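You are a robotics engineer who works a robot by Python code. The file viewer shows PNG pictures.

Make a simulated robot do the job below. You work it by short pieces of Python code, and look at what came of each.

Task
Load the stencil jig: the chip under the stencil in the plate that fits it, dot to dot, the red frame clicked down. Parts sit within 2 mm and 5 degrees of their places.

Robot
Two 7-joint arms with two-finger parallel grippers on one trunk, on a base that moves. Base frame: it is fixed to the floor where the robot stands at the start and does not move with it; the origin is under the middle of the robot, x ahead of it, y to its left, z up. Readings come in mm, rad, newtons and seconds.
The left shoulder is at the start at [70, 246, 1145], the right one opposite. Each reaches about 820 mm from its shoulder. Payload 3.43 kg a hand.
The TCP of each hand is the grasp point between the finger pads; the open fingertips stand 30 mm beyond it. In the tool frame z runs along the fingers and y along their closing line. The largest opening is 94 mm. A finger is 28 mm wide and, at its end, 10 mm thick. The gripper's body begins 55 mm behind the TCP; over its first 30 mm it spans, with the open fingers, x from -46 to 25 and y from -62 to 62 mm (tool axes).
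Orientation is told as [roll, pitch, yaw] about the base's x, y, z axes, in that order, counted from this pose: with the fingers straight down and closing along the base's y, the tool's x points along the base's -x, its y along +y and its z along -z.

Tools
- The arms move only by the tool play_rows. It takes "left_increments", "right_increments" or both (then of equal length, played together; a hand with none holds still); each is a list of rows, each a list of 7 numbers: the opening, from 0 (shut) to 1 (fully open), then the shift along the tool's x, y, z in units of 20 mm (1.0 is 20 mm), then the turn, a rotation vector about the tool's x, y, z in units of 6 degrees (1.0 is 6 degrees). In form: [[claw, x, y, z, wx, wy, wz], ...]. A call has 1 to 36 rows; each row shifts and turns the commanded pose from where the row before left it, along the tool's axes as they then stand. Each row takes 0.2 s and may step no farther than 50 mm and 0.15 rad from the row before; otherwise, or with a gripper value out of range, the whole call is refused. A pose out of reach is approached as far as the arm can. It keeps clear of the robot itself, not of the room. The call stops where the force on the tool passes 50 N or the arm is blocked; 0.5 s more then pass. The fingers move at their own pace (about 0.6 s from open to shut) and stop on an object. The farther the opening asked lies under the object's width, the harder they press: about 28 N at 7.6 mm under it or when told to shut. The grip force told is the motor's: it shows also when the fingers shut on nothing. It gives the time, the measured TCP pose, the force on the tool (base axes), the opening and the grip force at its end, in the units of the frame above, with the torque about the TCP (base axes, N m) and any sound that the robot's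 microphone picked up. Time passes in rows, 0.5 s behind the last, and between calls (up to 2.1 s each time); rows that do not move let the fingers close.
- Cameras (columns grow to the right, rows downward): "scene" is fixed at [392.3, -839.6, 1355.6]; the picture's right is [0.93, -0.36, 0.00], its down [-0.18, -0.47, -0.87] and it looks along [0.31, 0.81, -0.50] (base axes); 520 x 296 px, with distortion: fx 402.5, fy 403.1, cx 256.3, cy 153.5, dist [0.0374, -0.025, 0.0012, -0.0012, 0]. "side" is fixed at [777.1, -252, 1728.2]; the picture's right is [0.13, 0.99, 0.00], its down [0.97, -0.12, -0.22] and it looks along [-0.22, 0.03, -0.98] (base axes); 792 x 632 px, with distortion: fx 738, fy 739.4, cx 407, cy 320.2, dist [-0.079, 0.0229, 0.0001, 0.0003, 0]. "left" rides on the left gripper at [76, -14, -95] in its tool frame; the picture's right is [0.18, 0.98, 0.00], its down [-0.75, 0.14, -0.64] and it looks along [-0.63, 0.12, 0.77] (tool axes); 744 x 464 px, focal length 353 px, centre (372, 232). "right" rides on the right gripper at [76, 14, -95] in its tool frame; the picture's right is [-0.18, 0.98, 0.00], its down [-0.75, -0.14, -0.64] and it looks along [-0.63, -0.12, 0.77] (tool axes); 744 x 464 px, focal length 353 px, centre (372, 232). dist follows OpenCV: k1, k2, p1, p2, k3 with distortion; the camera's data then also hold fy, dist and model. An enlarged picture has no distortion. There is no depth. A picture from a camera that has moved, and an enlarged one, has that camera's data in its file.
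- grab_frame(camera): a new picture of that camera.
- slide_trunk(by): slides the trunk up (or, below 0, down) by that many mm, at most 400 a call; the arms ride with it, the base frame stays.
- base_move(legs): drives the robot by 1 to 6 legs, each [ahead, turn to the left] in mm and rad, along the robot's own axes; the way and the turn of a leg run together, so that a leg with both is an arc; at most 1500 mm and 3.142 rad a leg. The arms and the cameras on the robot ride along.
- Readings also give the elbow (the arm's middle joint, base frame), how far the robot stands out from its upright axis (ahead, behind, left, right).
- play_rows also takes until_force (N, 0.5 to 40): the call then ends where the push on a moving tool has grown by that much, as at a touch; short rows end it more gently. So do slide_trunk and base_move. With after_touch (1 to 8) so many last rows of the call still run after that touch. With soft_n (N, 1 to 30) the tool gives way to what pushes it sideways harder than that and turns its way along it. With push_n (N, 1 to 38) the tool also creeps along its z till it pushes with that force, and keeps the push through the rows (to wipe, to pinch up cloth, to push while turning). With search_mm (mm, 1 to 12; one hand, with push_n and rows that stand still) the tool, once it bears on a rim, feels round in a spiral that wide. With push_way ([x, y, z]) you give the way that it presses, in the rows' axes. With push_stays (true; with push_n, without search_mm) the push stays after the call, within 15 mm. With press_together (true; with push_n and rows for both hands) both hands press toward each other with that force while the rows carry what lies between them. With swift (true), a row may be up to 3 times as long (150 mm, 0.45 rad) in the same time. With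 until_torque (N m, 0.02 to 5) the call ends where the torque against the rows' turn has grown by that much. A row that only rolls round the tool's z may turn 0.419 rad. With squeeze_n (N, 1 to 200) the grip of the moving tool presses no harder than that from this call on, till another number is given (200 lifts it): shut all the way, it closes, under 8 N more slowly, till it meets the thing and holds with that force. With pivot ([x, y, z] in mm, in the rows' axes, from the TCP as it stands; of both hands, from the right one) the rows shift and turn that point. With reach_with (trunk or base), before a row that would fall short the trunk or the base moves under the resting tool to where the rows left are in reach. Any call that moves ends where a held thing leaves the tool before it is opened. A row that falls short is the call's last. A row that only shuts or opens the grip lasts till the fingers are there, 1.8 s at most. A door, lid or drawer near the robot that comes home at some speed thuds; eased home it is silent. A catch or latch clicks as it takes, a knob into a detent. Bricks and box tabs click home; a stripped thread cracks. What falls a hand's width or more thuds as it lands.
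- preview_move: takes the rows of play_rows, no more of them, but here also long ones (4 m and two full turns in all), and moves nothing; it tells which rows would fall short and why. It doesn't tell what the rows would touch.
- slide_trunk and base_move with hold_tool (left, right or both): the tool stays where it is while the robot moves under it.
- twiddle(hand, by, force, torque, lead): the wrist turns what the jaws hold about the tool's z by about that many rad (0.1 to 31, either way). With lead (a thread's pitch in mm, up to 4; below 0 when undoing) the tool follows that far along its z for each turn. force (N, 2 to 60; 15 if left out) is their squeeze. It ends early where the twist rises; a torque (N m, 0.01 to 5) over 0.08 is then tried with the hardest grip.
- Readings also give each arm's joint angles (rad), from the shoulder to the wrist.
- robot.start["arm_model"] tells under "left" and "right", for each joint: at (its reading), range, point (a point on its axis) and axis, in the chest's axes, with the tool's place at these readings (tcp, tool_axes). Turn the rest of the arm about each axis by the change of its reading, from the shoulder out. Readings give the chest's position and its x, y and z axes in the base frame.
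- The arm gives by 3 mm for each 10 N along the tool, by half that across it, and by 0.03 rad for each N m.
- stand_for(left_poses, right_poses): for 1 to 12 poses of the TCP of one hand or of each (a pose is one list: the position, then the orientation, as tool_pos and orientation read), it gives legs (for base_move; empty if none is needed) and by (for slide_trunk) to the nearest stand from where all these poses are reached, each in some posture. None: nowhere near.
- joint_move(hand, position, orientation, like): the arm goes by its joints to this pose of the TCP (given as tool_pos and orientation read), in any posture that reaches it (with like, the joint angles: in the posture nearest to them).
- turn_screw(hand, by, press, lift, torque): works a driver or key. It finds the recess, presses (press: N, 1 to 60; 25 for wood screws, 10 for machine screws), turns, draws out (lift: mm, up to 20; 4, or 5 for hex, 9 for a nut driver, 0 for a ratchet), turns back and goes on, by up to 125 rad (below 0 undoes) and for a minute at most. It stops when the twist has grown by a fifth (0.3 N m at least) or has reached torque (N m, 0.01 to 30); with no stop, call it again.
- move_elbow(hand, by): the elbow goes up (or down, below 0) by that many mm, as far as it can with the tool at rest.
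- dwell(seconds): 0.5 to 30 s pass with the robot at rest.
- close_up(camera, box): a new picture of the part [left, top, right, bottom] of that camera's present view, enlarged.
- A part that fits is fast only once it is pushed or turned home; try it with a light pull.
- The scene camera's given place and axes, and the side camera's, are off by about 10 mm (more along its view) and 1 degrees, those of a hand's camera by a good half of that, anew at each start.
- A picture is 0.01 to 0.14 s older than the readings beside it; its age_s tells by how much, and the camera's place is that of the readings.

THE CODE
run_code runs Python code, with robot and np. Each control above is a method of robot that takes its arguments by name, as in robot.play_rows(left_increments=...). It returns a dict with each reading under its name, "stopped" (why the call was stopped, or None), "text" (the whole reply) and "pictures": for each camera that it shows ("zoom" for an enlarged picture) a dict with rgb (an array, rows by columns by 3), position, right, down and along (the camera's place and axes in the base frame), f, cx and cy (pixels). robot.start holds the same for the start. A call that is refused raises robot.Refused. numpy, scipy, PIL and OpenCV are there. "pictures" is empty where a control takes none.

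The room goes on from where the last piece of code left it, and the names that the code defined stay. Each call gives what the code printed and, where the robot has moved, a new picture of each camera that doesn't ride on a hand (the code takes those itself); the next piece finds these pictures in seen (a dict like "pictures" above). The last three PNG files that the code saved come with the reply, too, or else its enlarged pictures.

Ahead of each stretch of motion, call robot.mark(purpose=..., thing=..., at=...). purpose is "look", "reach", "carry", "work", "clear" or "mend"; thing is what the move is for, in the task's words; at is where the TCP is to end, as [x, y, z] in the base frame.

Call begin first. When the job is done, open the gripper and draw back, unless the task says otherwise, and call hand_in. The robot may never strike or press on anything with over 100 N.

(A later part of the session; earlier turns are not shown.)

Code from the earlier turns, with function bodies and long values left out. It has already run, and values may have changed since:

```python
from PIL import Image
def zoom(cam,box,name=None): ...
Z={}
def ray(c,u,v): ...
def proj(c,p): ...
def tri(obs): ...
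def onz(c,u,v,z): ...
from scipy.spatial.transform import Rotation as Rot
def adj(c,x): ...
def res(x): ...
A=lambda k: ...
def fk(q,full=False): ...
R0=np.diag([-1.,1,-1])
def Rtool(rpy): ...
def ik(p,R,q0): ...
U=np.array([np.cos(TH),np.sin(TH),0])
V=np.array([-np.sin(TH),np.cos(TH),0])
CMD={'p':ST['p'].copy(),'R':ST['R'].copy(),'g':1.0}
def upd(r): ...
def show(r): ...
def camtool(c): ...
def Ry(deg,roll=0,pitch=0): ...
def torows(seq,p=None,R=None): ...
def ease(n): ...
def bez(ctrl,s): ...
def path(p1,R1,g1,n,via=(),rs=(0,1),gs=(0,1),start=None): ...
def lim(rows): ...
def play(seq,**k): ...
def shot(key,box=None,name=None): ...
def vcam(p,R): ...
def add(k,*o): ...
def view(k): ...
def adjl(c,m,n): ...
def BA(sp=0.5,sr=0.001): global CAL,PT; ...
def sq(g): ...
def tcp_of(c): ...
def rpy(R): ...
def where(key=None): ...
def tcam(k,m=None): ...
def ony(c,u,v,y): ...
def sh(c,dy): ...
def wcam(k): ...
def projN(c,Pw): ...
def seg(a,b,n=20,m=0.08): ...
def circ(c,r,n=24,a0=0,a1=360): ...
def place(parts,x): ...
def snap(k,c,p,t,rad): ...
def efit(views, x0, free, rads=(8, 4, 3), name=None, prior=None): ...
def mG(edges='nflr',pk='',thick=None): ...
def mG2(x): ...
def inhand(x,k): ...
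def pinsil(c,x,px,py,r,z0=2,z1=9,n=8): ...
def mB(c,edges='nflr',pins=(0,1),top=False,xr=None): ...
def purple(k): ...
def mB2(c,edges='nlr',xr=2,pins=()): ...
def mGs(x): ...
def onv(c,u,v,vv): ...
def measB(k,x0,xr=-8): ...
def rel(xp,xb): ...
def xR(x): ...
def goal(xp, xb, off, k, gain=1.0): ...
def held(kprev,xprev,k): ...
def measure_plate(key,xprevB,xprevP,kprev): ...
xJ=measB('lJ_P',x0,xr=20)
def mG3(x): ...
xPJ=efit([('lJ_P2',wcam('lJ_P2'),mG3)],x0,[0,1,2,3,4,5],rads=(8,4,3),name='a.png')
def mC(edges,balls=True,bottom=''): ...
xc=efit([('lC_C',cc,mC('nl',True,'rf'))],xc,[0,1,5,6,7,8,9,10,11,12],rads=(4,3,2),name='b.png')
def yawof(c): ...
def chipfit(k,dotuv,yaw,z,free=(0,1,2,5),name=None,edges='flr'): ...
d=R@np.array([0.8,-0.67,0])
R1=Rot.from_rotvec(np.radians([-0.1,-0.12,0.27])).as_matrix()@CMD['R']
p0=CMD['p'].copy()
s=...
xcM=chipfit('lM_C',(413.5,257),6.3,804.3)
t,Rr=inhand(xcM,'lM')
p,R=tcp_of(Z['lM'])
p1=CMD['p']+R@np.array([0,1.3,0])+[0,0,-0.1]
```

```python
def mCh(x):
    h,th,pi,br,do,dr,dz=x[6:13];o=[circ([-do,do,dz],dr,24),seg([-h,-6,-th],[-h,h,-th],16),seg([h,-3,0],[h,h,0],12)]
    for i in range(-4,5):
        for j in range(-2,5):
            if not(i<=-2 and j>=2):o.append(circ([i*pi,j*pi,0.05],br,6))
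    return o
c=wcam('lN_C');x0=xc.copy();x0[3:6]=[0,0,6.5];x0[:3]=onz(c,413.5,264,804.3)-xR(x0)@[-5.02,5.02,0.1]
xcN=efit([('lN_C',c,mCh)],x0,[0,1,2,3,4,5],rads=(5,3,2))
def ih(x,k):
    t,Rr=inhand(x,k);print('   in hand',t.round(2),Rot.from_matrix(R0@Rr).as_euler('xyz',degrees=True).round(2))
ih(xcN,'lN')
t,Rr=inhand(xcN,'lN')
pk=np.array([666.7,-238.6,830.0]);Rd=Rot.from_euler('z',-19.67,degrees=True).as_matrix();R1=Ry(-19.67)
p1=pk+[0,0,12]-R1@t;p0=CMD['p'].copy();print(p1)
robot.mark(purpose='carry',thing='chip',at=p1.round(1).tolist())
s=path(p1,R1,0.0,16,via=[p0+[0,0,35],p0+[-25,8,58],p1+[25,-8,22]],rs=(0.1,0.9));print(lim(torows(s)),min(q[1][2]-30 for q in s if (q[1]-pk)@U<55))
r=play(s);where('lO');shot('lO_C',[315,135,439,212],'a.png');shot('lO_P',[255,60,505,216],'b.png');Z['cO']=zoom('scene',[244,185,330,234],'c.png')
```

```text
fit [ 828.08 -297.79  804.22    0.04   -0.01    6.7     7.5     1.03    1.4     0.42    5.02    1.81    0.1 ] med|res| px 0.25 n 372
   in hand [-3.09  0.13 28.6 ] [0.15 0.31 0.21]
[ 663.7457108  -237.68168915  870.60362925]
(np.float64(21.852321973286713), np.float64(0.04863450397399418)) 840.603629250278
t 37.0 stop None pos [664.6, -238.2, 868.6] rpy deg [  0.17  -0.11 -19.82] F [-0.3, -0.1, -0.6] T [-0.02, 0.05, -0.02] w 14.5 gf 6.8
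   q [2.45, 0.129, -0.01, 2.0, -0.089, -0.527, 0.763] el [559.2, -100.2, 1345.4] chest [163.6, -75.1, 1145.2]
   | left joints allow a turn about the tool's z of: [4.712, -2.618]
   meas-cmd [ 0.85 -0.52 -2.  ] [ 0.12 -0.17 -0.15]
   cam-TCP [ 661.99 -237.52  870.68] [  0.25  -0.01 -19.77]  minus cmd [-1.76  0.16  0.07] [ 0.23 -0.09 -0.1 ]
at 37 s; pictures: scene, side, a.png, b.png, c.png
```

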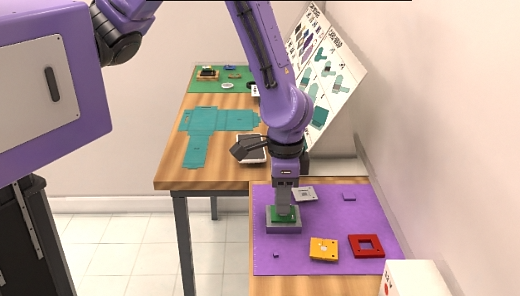

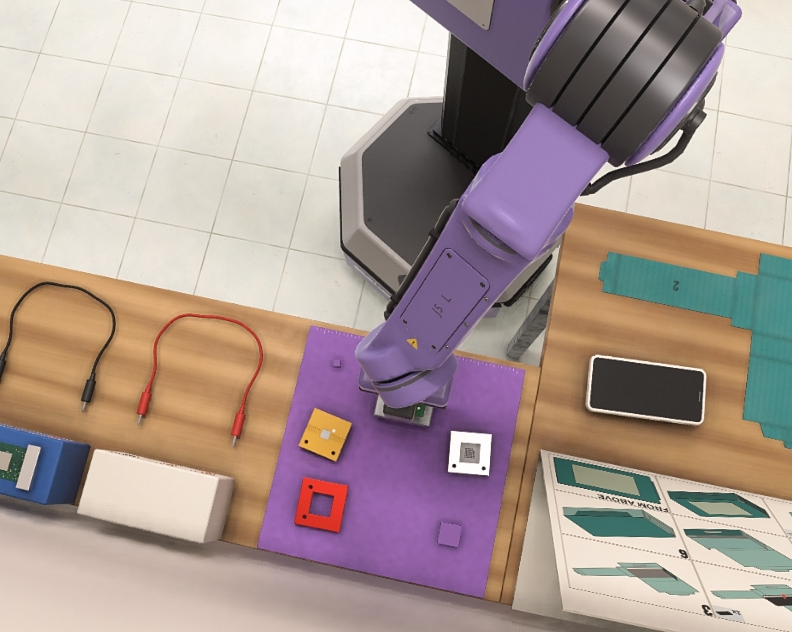

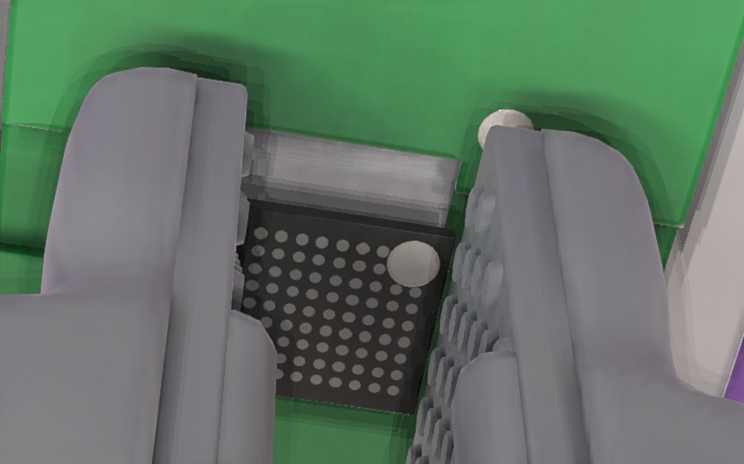

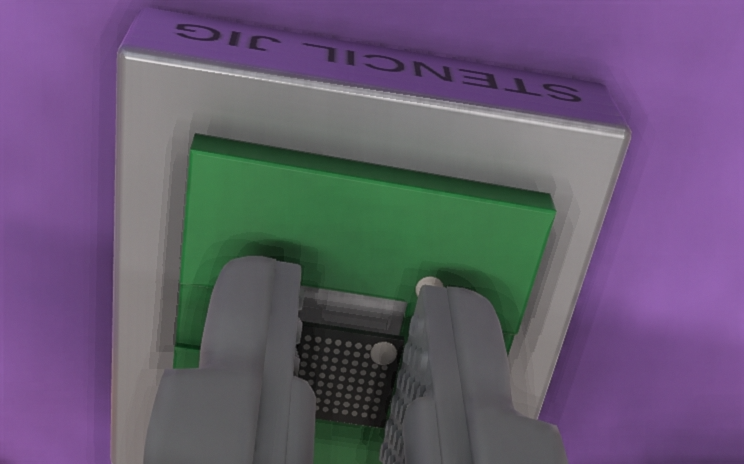

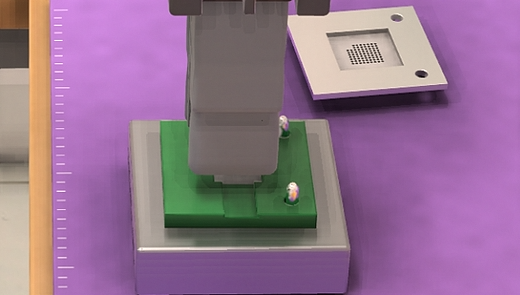

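```python
def mG4(x):
    h,hx,hy,hr,dx,dy,dr,pk_=x[6:14];th=x[14]
    return [seg([-pk_,-6,0],[-pk_,pk_,0],16),seg([-h,-h,-th],[-h,h,-th],24),seg([-h,h,0],[-6,h,0],16),seg([-h,-h,0],[-6,-h,0],16)]
def chiprel(key,xb0,xp0,kprev,xcprev,name=None,new=True):
    if new: where(key);shot(key+'_C',[315,135,439,212]);shot(key+'_P',[250,55,510,217])
    xb_=measB(key+'_P',xb0,xr=0)
    x0=xp0.copy();x0[:3]+=xb_[:3]-xb0[:3];x0[3:5]=0;x0[5]+=xb_[5]-xb0[5]
    xp_=efit([(key+'_P',wcam(key+'_P'),mG4)],x0,[0,1,2,5],rads=(6,3,3),name=name)
    xc_=efit([(key+'_C',wcam(key+'_C'),mCh)],held(kprev,xcprev,key),[0,1,2,3,4,5],rads=(5,3,2));ih(xc_,key)
    print('plate on jig',[a.round(2) for a in rel(xp_,xb_)]);print('CHIP over pocket',[a.round(2) for a in rel(xc_,xp_)]);return xb_,xp_,xc_
xO,xPO,xcO=chiprel('lO',xJ,xPJ,'lN',xcN,'a.png',new=False)
```

```text
fit [ 665.61 -238.48  824.05    0.      0.    -18.86   35.      1.2    17.    -18.     17.     18.      2.     33.8 ] med|res| px 0.28 n 72
   fit [ 665.4  -238.32  824.83    0.      0.    -18.86   35.      1.2    17.    -18.     17.     18.      2.     33.8 ] med|res| px 0.21 n 72
   fit [ 665.55 -237.97  831.25    0.      0.    -19.8    24.95   17.06   17.97    2.33  -10.45   10.49    1.99    7.84    6.  ] med|res| px 0.25 n 72
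   fit [ 665.01 -238.34  842.05    0.34    0.2   -19.56    7.5     1.03    1.4     0.42    5.02    1.81    0.1 ] med|res| px 0.25 n 372
   in hand [-3.12  0.13 28.63] [0.09 0.22 0.2 ]
plate on jig [array([0.02, 0.38, 6.42]), array([ 0.  ,  0.  , -0.94])]
CHIP over pocket [array([-0.38, -0.53, 10.79]), array([0.34, 0.2 , 0.24])]
at 37 s; pictures: a.png
```

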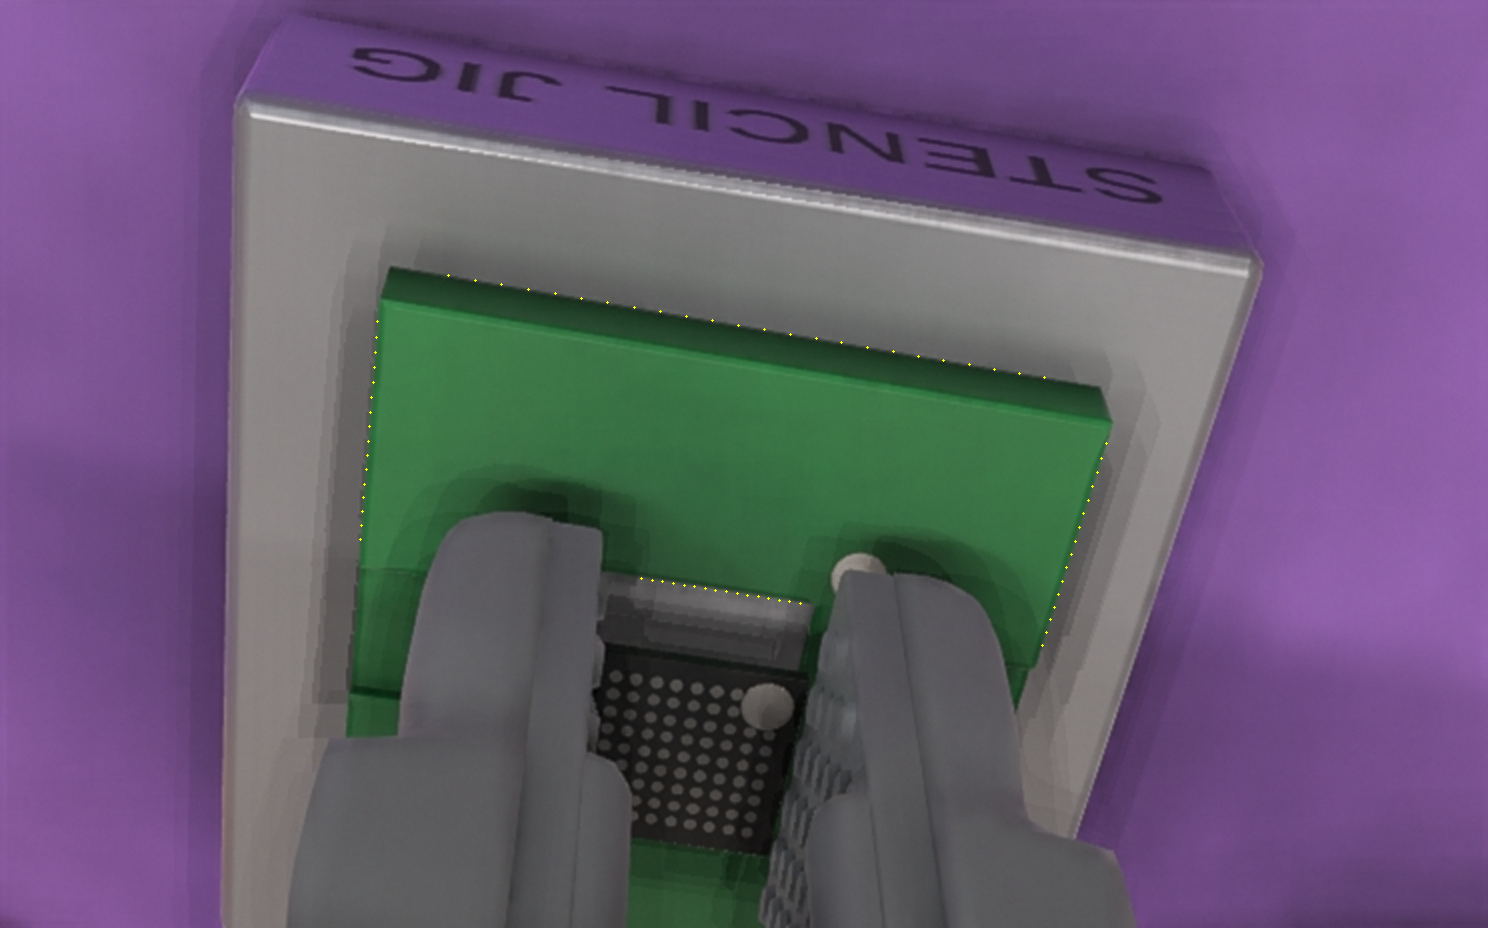

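```python
p1,R1=goal(xcO,xPO,[0,0,3.0],'lO');print(p1-CMD['p'],rpy(R1))
robot.mark(purpose='carry',thing='chip',at=p1.round(1).tolist())
r=play(path(p1,R1,0.0,4))
xQ,xPQ,xcQ=chiprel('lQ',xO,xPO,'lO',xcO);Image.fromarray(Z['lQ_C']['rgb']).save('a.png')
```

```text
[ 0.49991811  0.57970004 -7.80456014] [ -0.34211757  -0.20546868 -19.90588901]
t 38.2 stop None pos [664.1, -236.6, 862.4] rpy deg [ -0.29  -0.06 -19.82] F [0.2, -0.1, -0.8] T [-0.01, 0.02, 0.03] w 14.5 gf 7.1
   q [2.431, 0.141, -0.012, 1.995, -0.096, -0.506, 0.749] el [565.9, -97.3, 1339.4] chest [163.6, -75.1, 1145.2]
   | left joints allow a turn about the tool's z of: [4.712, -2.793]
   meas-cmd [-0.15  0.5  -0.4 ] [0.1  0.12 0.08]
   cam-TCP [ 664.36 -237.4   862.71] [ -0.29  -0.06 -19.78]  minus cmd [ 0.12 -0.3  -0.09] [0.1  0.12 0.13]
   fit [ 666.02 -238.44  824.83    0.      0.    -18.85   35.      1.2    17.    -18.     17.     18.      2.     33.8 ] med|res| px 0.19 n 51
   fit [ 666.34 -238.79  823.54    0.      0.    -18.85   35.      1.2    17.    -18.     17.     18.      2.     33.8 ] med|res| px 0.22 n 72
   fit [ 666.52 -238.44  829.92    0.      0.    -19.79   24.95   17.06   17.97    2.33  -10.45   10.49    1.99    7.84    6.  ] med|res| px 0.26 n 72
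   fit [ 667.38 -238.49  833.99   -0.2    -0.03  -19.61    7.5     1.03    1.4     0.42    5.02    1.81    0.1 ] med|res| px 0.24 n 372
   in hand [-3.18  0.14 28.73] [0.09 0.03 0.17]
plate on jig [array([0.06, 0.39, 6.38]), array([ 0.  ,  0.  , -0.94])]
CHIP over pocket [array([0.83, 0.24, 4.06]), array([-0.2 , -0.03,  0.19])]
at 38 s; pictures: scene, side, a.png
```

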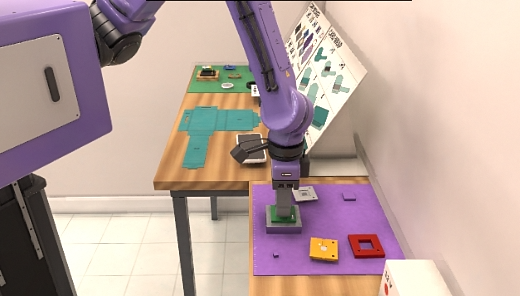

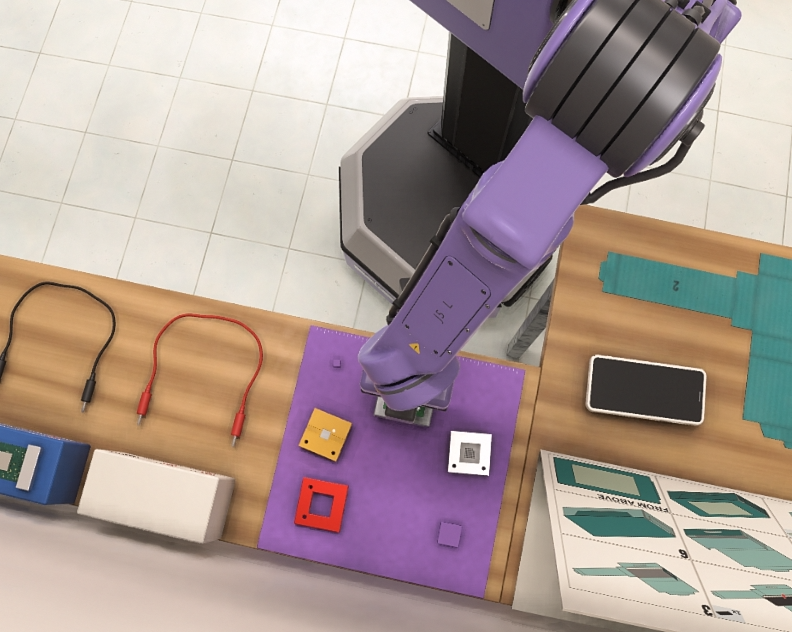

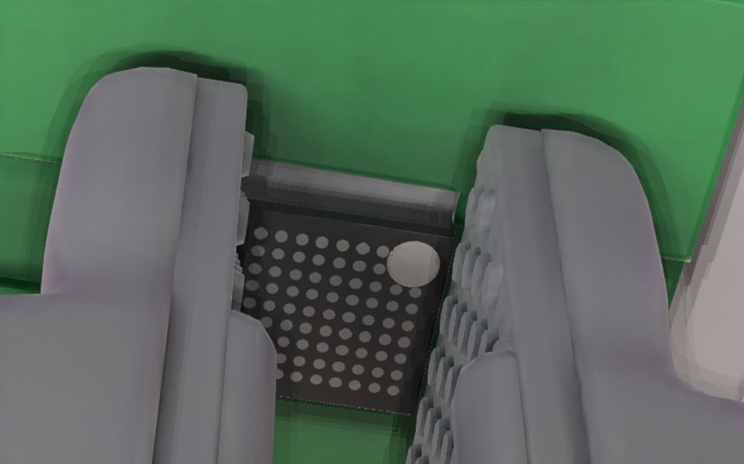

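```python
p1,R1=goal(xcQ,xPQ,[0.05,0,1.9],'lQ');print(p1-CMD['p'],rpy(R1))
robot.mark(purpose='carry',thing='chip',at=p1.round(1).tolist())
r=play(path(p1,R1,0.0,3))
xR_,xPR,xcR=chiprel('lR',xQ,xPQ,'lQ',xcQ);Image.fromarray(Z['lR_C']['rgb']).save('a.png')
```

```text
[-0.83083615 -0.05478415 -2.16067469] [ -0.14593642  -0.17264465 -20.09187538]
t 39.2 stop None pos [663.7, -238.2, 860.6] rpy deg [ -0.23  -0.11 -20.28] F [-0.2, -0.1, 0.1] T [0.02, -0.02, 0.0] w 14.5 gf 7.1
   q [2.424, 0.14, -0.009, 1.995, -0.101, -0.499, 0.744] el [565.7, -103.2, 1342.3] chest [163.6, -75.0, 1145.2]
   | left joints allow a turn about the tool's z of: [4.712, -2.793]
   meas-cmd [ 0.29 -1.04 -0.04] [-0.06  0.08 -0.19]
   cam-TCP [ 662.61 -238.24  859.67] [ -0.24  -0.03 -20.32]  minus cmd [-0.81 -1.08 -0.96] [-0.04  0.17 -0.23]
   fit [ 665.63 -239.39  823.54    0.      0.    -18.87   35.      1.2    17.    -18.     17.     18.      2.     33.8 ] med|res| px 0.25 n 72
   fit [ 666.01 -239.23  822.61    0.      0.    -18.86   35.      1.2    17.    -18.     17.     18.      2.     33.8 ] med|res| px 0.02 n 72
   fit [ 666.17 -238.9   829.15    0.      0.    -19.83   24.95   17.06   17.97    2.33  -10.45   10.49    1.99    7.84    6.  ] med|res| px 0.27 n 72
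   fit [ 665.57 -239.33  830.99   -0.14    0.    -20.15    7.5     1.03    1.4     0.42    5.02    1.81    0.1 ] med|res| px 0.25 n 372
   in hand [-3.14  0.13 28.68] [0.11 0.03 0.17]
plate on jig [array([0.05, 0.36, 6.54]), array([ 0.  ,  0.  , -0.96])]
CHIP over pocket [array([-0.42, -0.61,  1.84]), array([-0.14,  0.  , -0.32])]
at 39 s; pictures: scene, side, a.png
```

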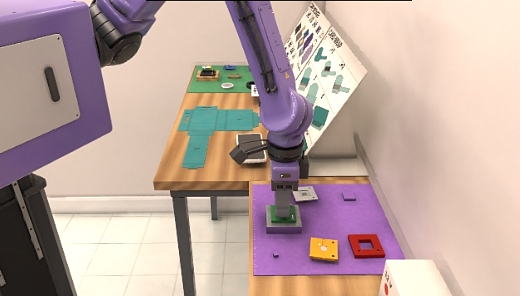

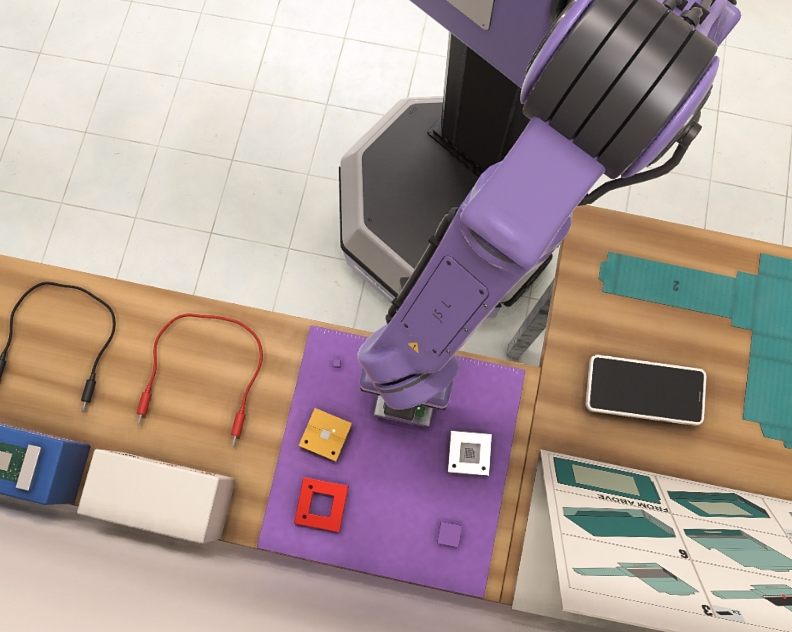

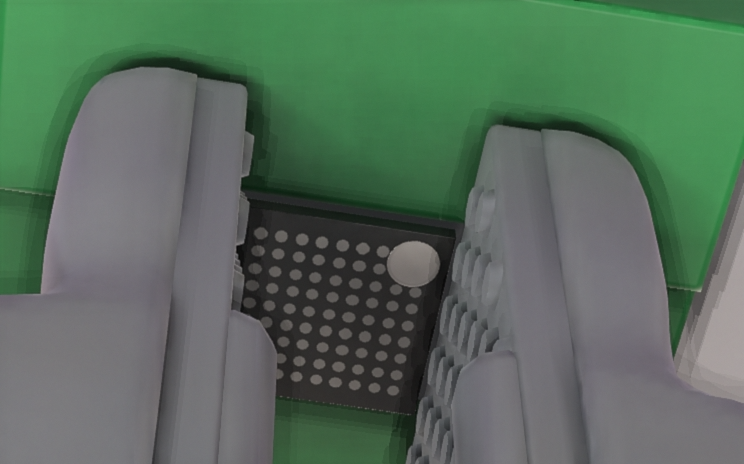

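```python
p1,R1=goal(xcR,xPR,[-0.08,-0.12,1.6],'lR');print(p1-CMD['p'],rpy(R1))
R1=Rot.from_euler('z',0.15,degrees=True).as_matrix()@CMD['R'];p1=CMD['p']+0.35*U+0.48*V+[0,0,-0.25]
r=play([(0.0,p1,R1)])
xS_,xPS,xcS=chiprel('lS',xR_,xPR,'lR',xcR);Image.fromarray(Z['lS_C']['rgb']).save('a.png')
```

```text
[ 0.45844331  0.26602575 -0.24293951] [ -0.00878222  -0.1736155  -19.76852023]
t 39.4 stop None pos [663.8, -238.1, 860.5] rpy deg [ -0.23  -0.11 -20.28] F [0.5, 0.1, -0.4] T [-0.01, -0.02, 0.02] w 14.5 gf 6.8
   q [2.424, 0.14, -0.009, 1.995, -0.101, -0.499, 0.744] el [565.7, -103.2, 1342.3] chest [163.6, -75.0, 1145.2]
   | left joints allow a turn about the tool's z of: [4.712, -2.793]
   meas-cmd [-0.1  -1.29  0.11] [-0.06  0.08 -0.34]
   cam-TCP [ 662.82 -238.14  859.58] [ -0.25  -0.03 -20.31]  minus cmd [-1.08 -1.32 -0.8 ] [-0.05  0.17 -0.37]
   fit [ 666.05 -239.31  822.61    0.      0.    -18.9    35.      1.2    17.    -18.     17.     18.      2.     33.8 ] med|res| px 0.24 n 72
   fit [ 666.01 -239.3   822.75    0.      0.    -18.89   35.      1.2    17.    -18.     17.     18.      2.     33.8 ] med|res| px 0.01 n 72
   fit [ 666.23 -238.95  829.13    0.      0.    -19.84   24.95   17.06   17.97    2.33  -10.45   10.49    1.99    7.84    6.  ] med|res| px 0.24 n 69
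   fit [ 665.76 -239.23  830.94   -0.2     0.01  -20.14    7.5     1.03    1.4     0.42    5.02    1.81    0.1 ] med|res| px 0.24 n 372
   in hand [-3.12  0.13 28.65] [0.04 0.04 0.17]
plate on jig [array([0.1 , 0.4 , 6.38]), array([ 0.  ,  0.  , -0.96])]
CHIP over pocket [array([-0.35, -0.42,  1.8 ]), array([-0.2 ,  0.01, -0.3 ])]
at 39 s; pictures: scene, side, a.png
```

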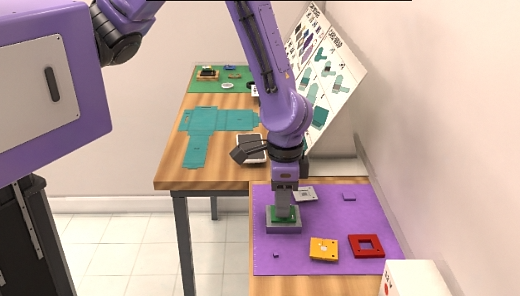

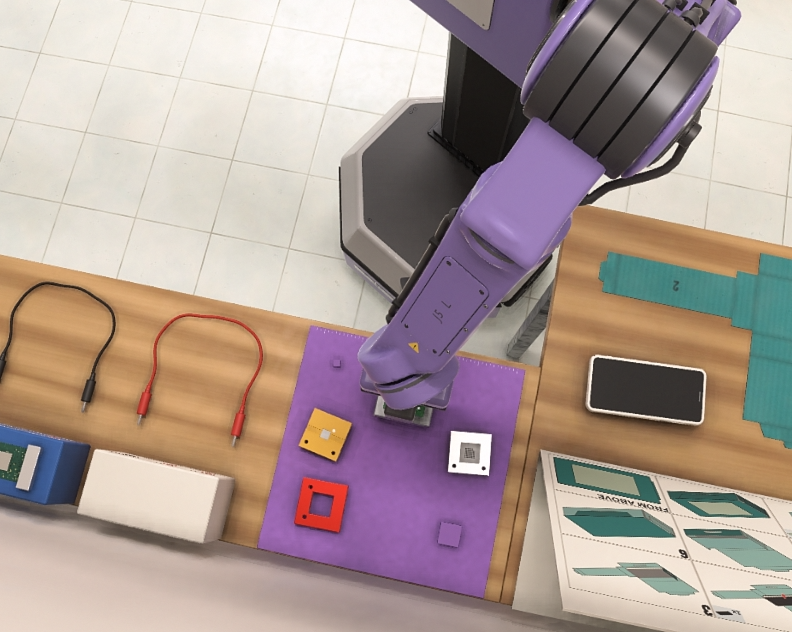

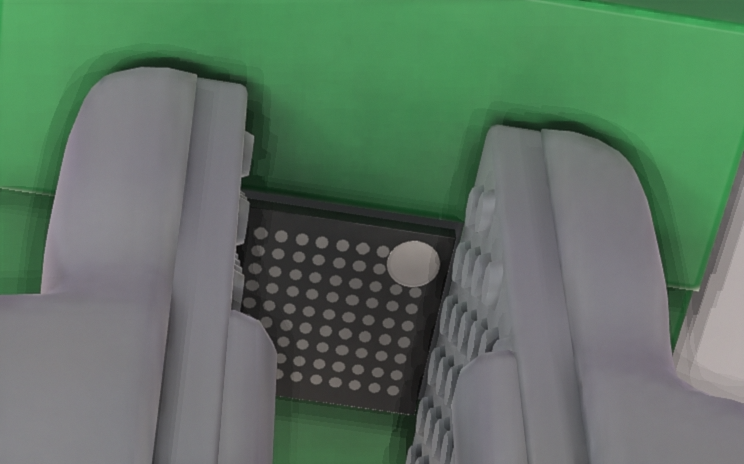

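```python
r=robot.dwell(seconds=0.5);upd(r);show(r)
xT,xPT,xcT=chiprel('lT',xS_,xPS,'lS',xcS);Image.fromarray(Z['lT_C']['rgb']).save('a.png')
```

```text
t 39.9 stop None pos [663.8, -238.1, 860.4] rpy deg [ -0.23  -0.11 -20.28] F [-0.7, -0.4, 0.7] T [0.01, 0.0, 0.0] w 14.5 gf 7.3
   q [2.424, 0.14, -0.009, 1.995, -0.101, -0.499, 0.744] el [565.0, -101.3, 1342.2] chest [163.6, -75.0, 1145.2]
   cam-TCP [ 662.7  -238.03  859.56] [ -0.25  -0.02 -20.31]  minus cmd [-1.2  -1.21 -0.82] [-0.04  0.18 -0.37]
   fit [ 665.94 -239.23  822.75    0.      0.    -18.91   35.      1.2    17.    -18.     17.     18.      2.     33.8 ] med|res| px 0.03 n 72
   fit [ 665.97 -239.24  822.69    0.      0.    -18.91   35.      1.2    17.    -18.     17.     18.      2.     33.8 ] med|res| px 0.01 n 72
   fit [ 666.14 -238.9   829.22    0.      0.    -19.86   24.95   17.06   17.97    2.33  -10.45   10.49    1.99    7.84    6.  ] med|res| px 0.27 n 72
   fit [ 665.63 -239.11  830.92   -0.16    0.03  -20.14    7.5     1.03    1.4     0.42    5.02    1.81    0.1 ] med|res| px 0.25 n 372
   in hand [-3.12  0.13 28.65] [0.09 0.04 0.17]
plate on jig [array([0.06, 0.38, 6.52]), array([ 0.  ,  0.  , -0.95])]
CHIP over pocket [array([-0.41, -0.37,  1.7 ]), array([-0.16,  0.03, -0.27])]
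at 40 s; pictures: scene, side, a.png
```

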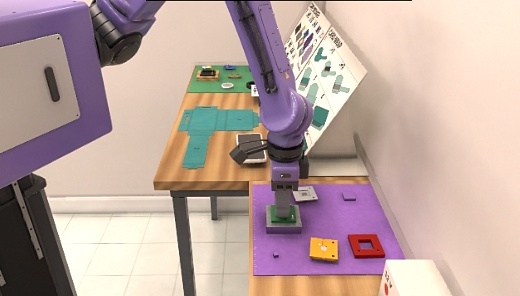

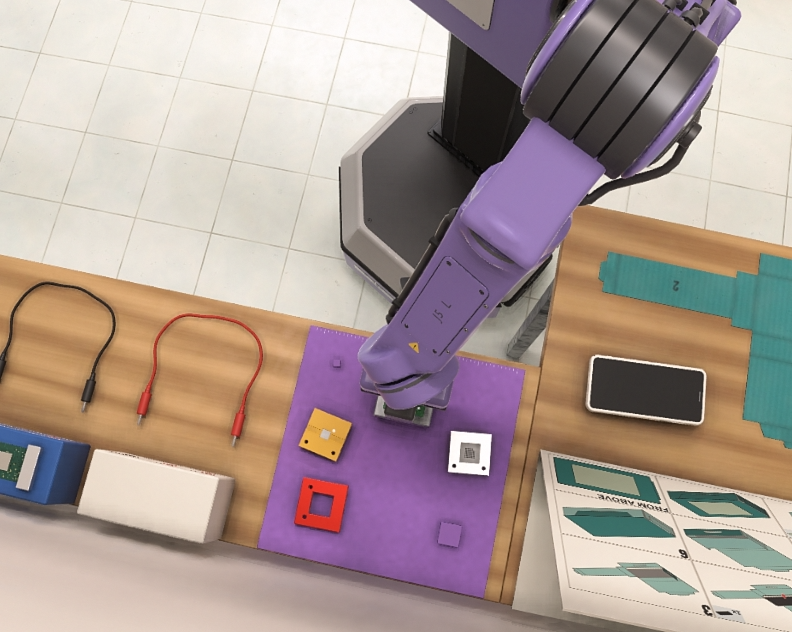

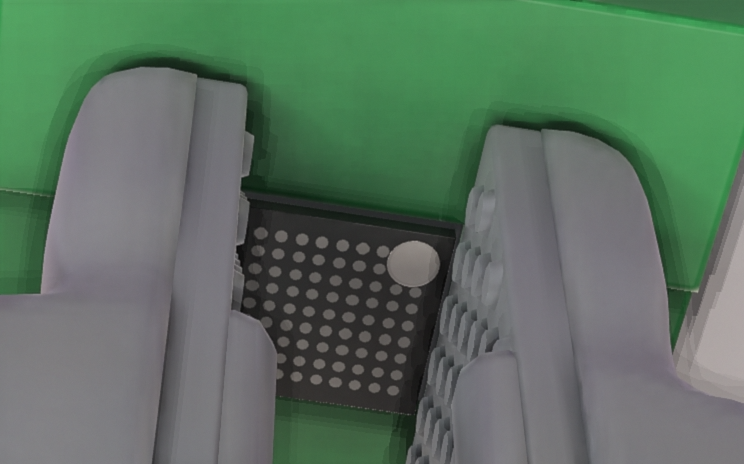

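```python
R1=Rot.from_euler('z',0.1,degrees=True).as_matrix()@CMD['R'];p1=CMD['p']+0.45*U+0.3*V+[0,0,-0.15]
r=play([(0.0,p1,R1),(0.0,p1,R1),(0.0,p1,R1)])
xU,xPU,xcU=chiprel('lU',xT,xPT,'lT',xcT);Image.fromarray(Z['lU_C']['rgb']).save('a.png')
```

```text
t 40.6 stop None pos [665.6, -236.4, 858.0] rpy deg [ -0.29  -0.06 -19.88] F [1.1, 0.1, 0.4] T [-0.01, 0.0, 0.02] w 14.5 gf 7.7
   q [2.421, 0.141, -0.012, 1.991, -0.098, -0.497, 0.745] el [568.4, -105.1, 1342.6] chest [163.7, -75.0, 1145.2]
   | left joints allow a turn about the tool's z of: [4.712, -2.793]
   meas-cmd [ 1.18  0.27 -2.24] [-0.09  0.16 -0.04]
   cam-TCP [ 664.38 -236.68  859.76] [ -0.28   0.05 -19.82]  minus cmd [-0.05 -0.01 -0.48] [-0.05  0.26  0.02]
   fit [ 666.44 -238.79  822.69    0.      0.    -18.9    35.      1.2    17.    -18.     17.     18.      2.     33.8 ] med|res| px 0.23 n 48
   fit [ 666.11 -238.41  824.01    0.      0.    -18.89   35.      1.2    17.    -18.     17.     18.      2.     33.8 ] med|res| px 0.09 n 72
   fit [ 666.33 -238.05  830.33    0.      0.    -19.81   24.95   17.06   17.97    2.33  -10.45   10.49    1.99    7.84    6.  ] med|res| px 0.25 n 72
   fit [ 667.24 -237.73  831.17   -0.19    0.38  -19.62    7.5     1.03    1.4     0.42    5.02    1.81    0.1 ] med|res| px 0.25 n 372
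   in hand [-3.08  0.13 28.59] [0.09 0.32 0.2 ]
plate on jig [array([0.09, 0.41, 6.32]), array([ 0.  ,  0.  , -0.92])]
CHIP over pocket [array([0.75, 0.62, 0.84]), array([-0.19,  0.38,  0.19])]
at 41 s; pictures: scene, side, a.png
```

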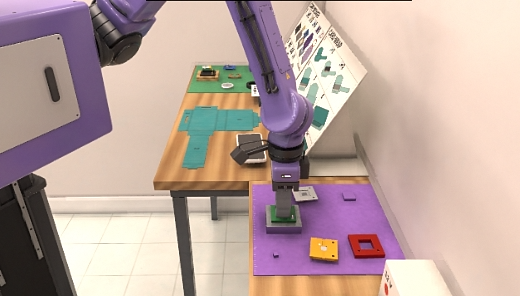

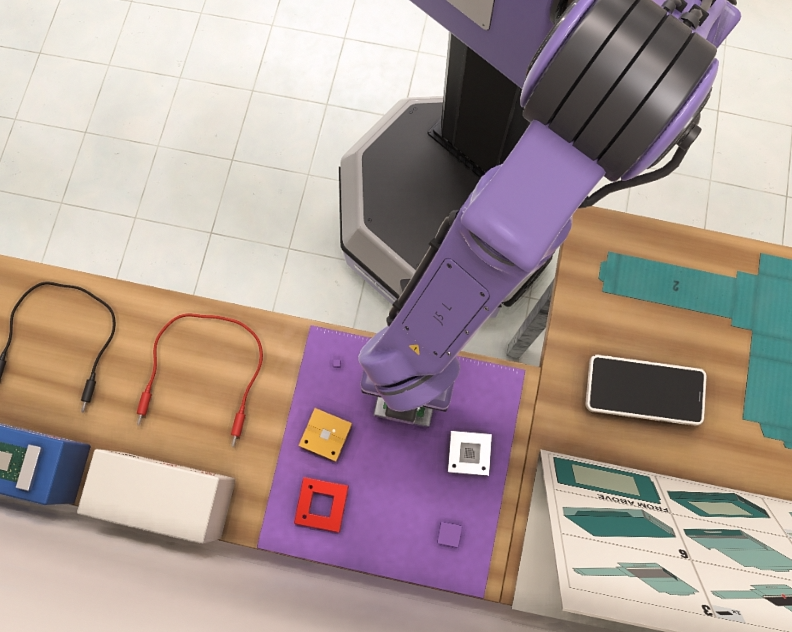

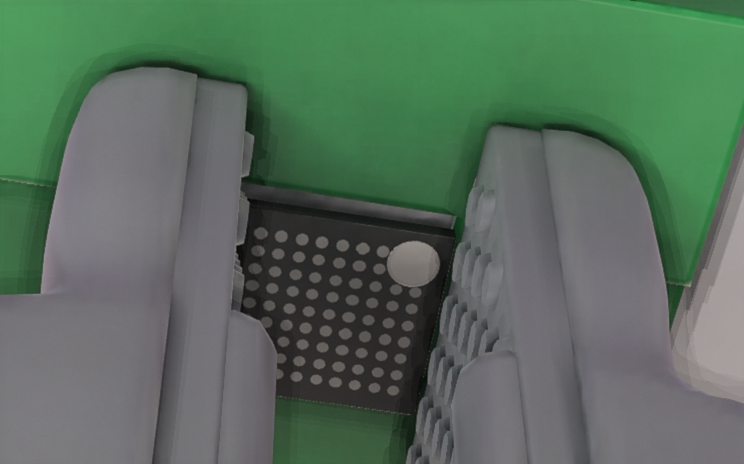

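```python
p0=CMD['p'].copy();pt=p0-0.78*U-0.66*V+[0,0,0.25];R1=Rot.from_euler('z',-0.15,degrees=True).as_matrix()@CMD['R'];Rb=Rot.from_euler('z',-0.25,degrees=True).as_matrix()@R1
robot.mark(purpose='carry',thing='chip',at=pt.round(1).tolist())
s=[(0.0,p0-0.6*U-0.5*V+[0,0,1.0],R1),(0.0,pt-0.9*U-0.85*V+[0,0,0.9],Rb),(0.0,pt-0.9*U-0.85*V+[0,0,0.6],Rb),(0.0,pt,R1),(0.0,pt,R1),(0.0,pt,R1)]
r=play(s)
xV,xPV,xcV=chiprel('lV',xU,xPU,'lU',xcU);Image.fromarray(Z['lV_C']['rgb']).save('a.png')
```

```text
t 41.9 stop None pos [664.0, -237.6, 859.4] rpy deg [ -0.34  -0.06 -20.28] F [-0.1, 0.5, 0.3] T [-0.03, 0.01, 0.0] w 14.5 gf 7.2
   q [2.423, 0.14, -0.01, 1.993, -0.099, -0.499, 0.742] el [568.4, -105.1, 1342.6] chest [163.7, -75.0, 1145.2]
   | left joints allow a turn about the tool's z of: [4.712, -2.793]
   meas-cmd [ 0.53 -0.55 -1.09] [-0.15  0.18 -0.29]
   cam-TCP [ 663.93 -237.46  859.03] [ -0.34   0.06 -20.26]  minus cmd [ 0.45 -0.41 -1.46] [-0.11  0.29 -0.27]
   fit [ 666.02 -238.27  824.01    0.      0.    -18.86   35.      1.2    17.    -18.     17.     18.      2.     33.8 ] med|res| px 0.12 n 48
   fit [ 666.41 -238.69  822.51    0.      0.    -18.84   35.      1.2    17.    -18.     17.     18.      2.     33.8 ] med|res| px 0.1 n 72
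   fit [ 666.66 -238.31  828.77    0.      0.    -19.77   24.95   17.06   17.97    2.33  -10.45   10.49    1.99    7.84    6.  ] med|res| px 0.25 n 70
   fit [ 666.81 -238.57  830.39   -0.26    0.12  -20.08    7.5     1.03    1.4     0.42    5.02    1.81    0.1 ] med|res| px 0.25 n 372
   in hand [-3.12  0.13 28.64] [0.09 0.06 0.18]
plate on jig [array([0.11, 0.44, 6.25]), array([ 0.  ,  0.  , -0.93])]
CHIP over pocket [array([ 0.23, -0.19,  1.62]), array([-0.26,  0.12, -0.31])]
at 42 s; pictures: scene, side, a.png
```

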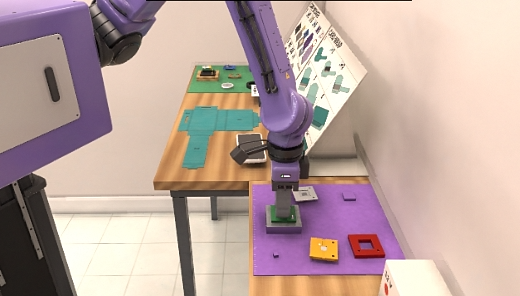

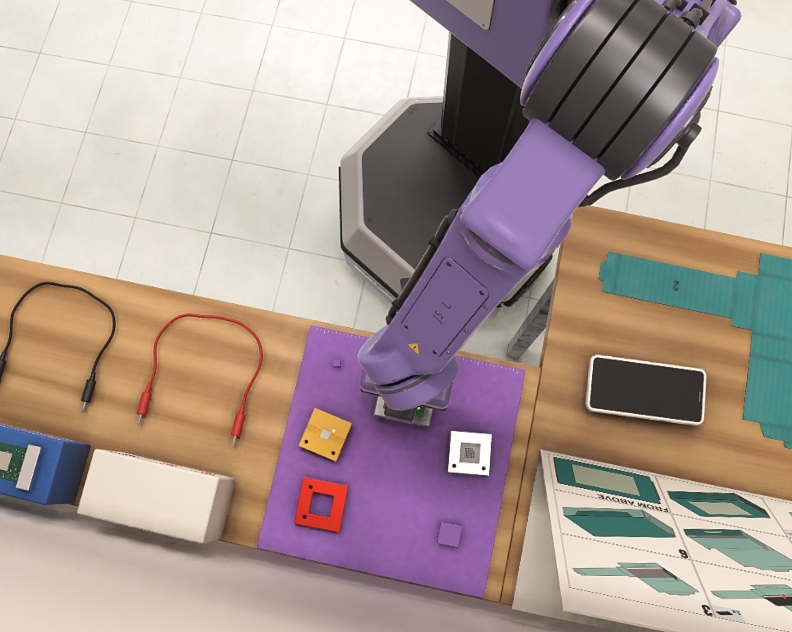

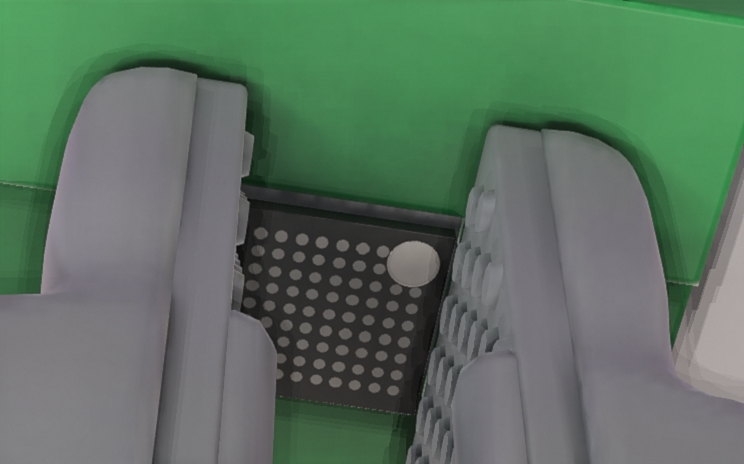

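```python
robot.mark(purpose='clear',thing='chip',at=[664,-237.6,859.4])
r=play([(0.205,CMD['p'],CMD['R']),(0.205,CMD['p'],CMD['R'])])
where('lW');shot('lW_C',[315,135,439,212],'a.png');shot('lW_P',[250,55,510,217],'b.png')
```

```text
t 42.7 stop None pos [664.1, -237.7, 859.3] rpy deg [ -0.34  -0.06 -20.28] F [-0.3, 0.7, -0.4] T [0.02, 0.02, 0.03] w 19.4 gf 0.0
   q [2.423, 0.14, -0.01, 1.991, -0.099, -0.499, 0.742] el [568.4, -105.1, 1342.6] chest [163.6, -75.0, 1145.2]
   | left joints allow a turn about the tool's z of: [4.712, -2.793]
   meas-cmd [ 0.63 -0.65 -1.19] [-0.15  0.18 -0.29]
   cam-TCP [ 664.03 -237.53  858.93] [ -0.33   0.06 -20.25]  minus cmd [ 0.56 -0.49 -1.55] [-0.09  0.29 -0.26]
at 43 s; pictures: scene, side, a.png, b.png
```

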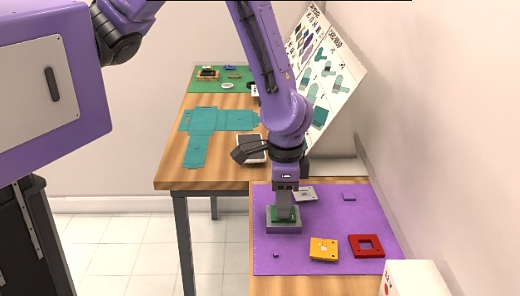

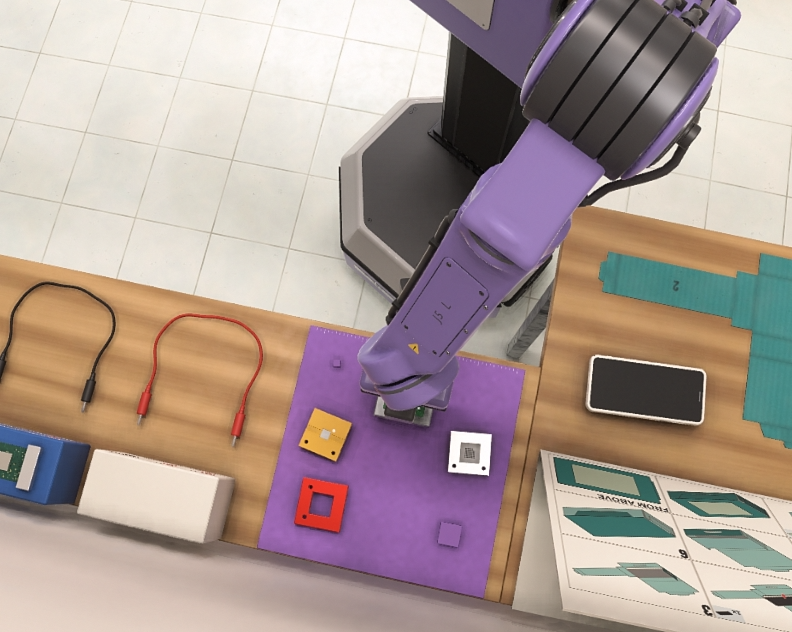

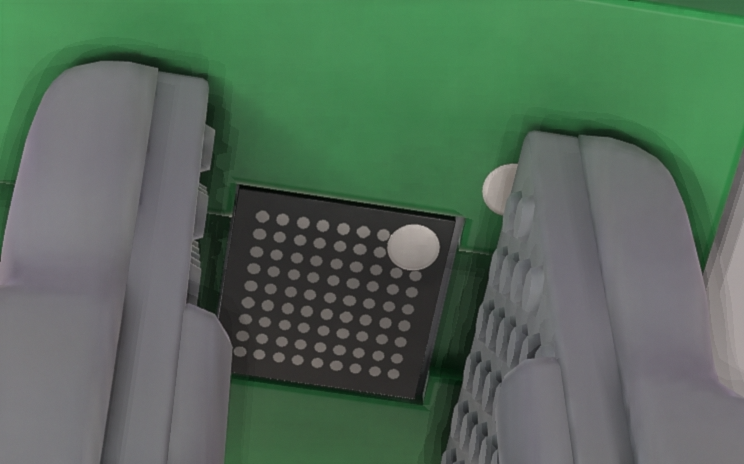

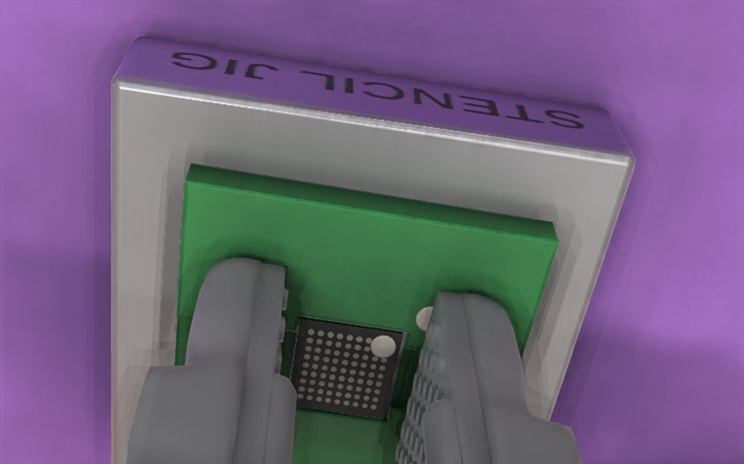

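```python
xW=measB('lW_P',xV,xr=0)
def mG5(x):
    h=x[6];th=x[14];return [seg([-h,-h,-th],[-h,h,-th],24),seg([-h,h,0],[-6,h,0],16),seg([-h,-h,0],[-6,-h,0],16)]
xPW=efit([('lW_P',wcam('lW_P'),mG5)],xPV,[0,1,2,5],rads=(6,3,3))
def mCs(x):
    h,th,pi,br,do,dr,dz=x[6:13];o=[circ([-do,do,dz],dr,24)]
    for i in range(-4,5):
        for j in range(-3,5):
            if not(i<=-2 and j>=2):o.append(circ([i*pi,j*pi,0.05],br,6))
    return o
c=wcam('lW_C');x0=xc.copy();x0[3:6]=[0,0,-20];x0[:3]=onz(c,413.5,247.5,xPW[2]-0.2)-xR(x0)@[-5.02,5.02,0.1]
xcW=efit([('lW_C',c,mCs)],x0,[0,1,2,3,4,5],rads=(5,3,2),name='a.png')
print('CHIP in pocket',[a.round(2) for a in rel(xcW,xPW)])
# stencil model from the earlier close views: x[6] half, x[7] thickness, x[8] hole x, x[9] hole y, x[10] hole r, x[11] window half
def mS(top='nflr',bottom='',holes=(1,-1),win='',part={}):
    def m(x):
        h,th,hx,hy,hr,w=x[6:12];o=[circ([hx,s*hy,0],hr) for s in holes]
        for e,a,b in(('n',[-1,-1],[-1,1]),('f',[1,-1],[1,1]),('l',[-1,1],[1,1]),('r',[-1,-1],[1,-1])):
            a=np.array(a,float);b=np.array(b,float)
            for t0,t1 in part.get(e,[(0,1)]):
                a2,b2=a+(b-a)*t0,a+(b-a)*t1;n=max(6,int(20*(t1-t0)))
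                if e in top:o.append(seg(np.r_[a2*h,0],np.r_[b2*h,0],n))
                if e in bottom:o.append(seg(np.r_[a2*h,-th],np.r_[b2*h,-th],n))
            if e in win:o.append(seg(np.r_[a*w,0],np.r_[b*w,0],12))
        return o
    return m
s0=[747.65,-171.65,810.32,0,0,-11.9,25,2.3,17,18,2.4,12.2]
cS=adj(Z['s2'],CAL['X'][0]);xs=efit([('s2',cS,mS(win='nflr'))],s0,[0,1,5,6,8,9,10,11],rads=(6,3,2))
cc=wcam('lC_S');x0=xs.copy();x0[2]+=2.1
x1=efit([('lC_S',cc,mS('nr','',(-1,),part={'n':[(0,1)]}))],x0,[0,1,5],rads=(12,5,3))
x1=efit([('lC_S',cc,mS('','r',()))],x1,[7],rads=(6,3,3),name='b.png')
```

```text
fit [ 666.44 -238.68  822.51    0.      0.    -18.82   35.      1.2    17.    -18.     17.     18.      2.     33.8 ] med|res| px 0.04 n 72
   fit [ 666.41 -238.68  822.58    0.      0.    -18.84   35.      1.2    17.    -18.     17.     18.      2.     33.8 ] med|res| px 0.08 n 72
   fit [ 666.66 -238.3   828.91    0.      0.    -19.75   24.95   17.06   17.97    2.33  -10.45   10.49    1.99    7.84    6.  ] med|res| px 0.02 n 56
   fit [ 666.75 -238.56  828.4     0.07   -0.03  -20.01    7.5     1.03    1.4     0.42    5.02    1.81    0.1 ] med|res| px 0.24 n 402
CHIP in pocket [array([ 0.17, -0.22, -0.51]), array([ 0.07, -0.03, -0.27])]
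   fit [ 747.65 -171.64  810.32    0.      0.    -11.87   24.94    2.3    17.05   18.04    2.46   12.2 ] med|res| px 0.22 n 176
   fit [ 746.41 -171.33  812.42    0.      0.    -11.79   24.94    2.3    17.05   18.04    2.46   12.2 ] med|res| px 0.22 n 64
   fit [ 746.41 -171.33  812.42    0.      0.    -11.79   24.94    2.65   17.05   18.04    2.46   12.2 ] med|res| px 0.24 n 20
at 43 s; pictures: a.png, b.png
```

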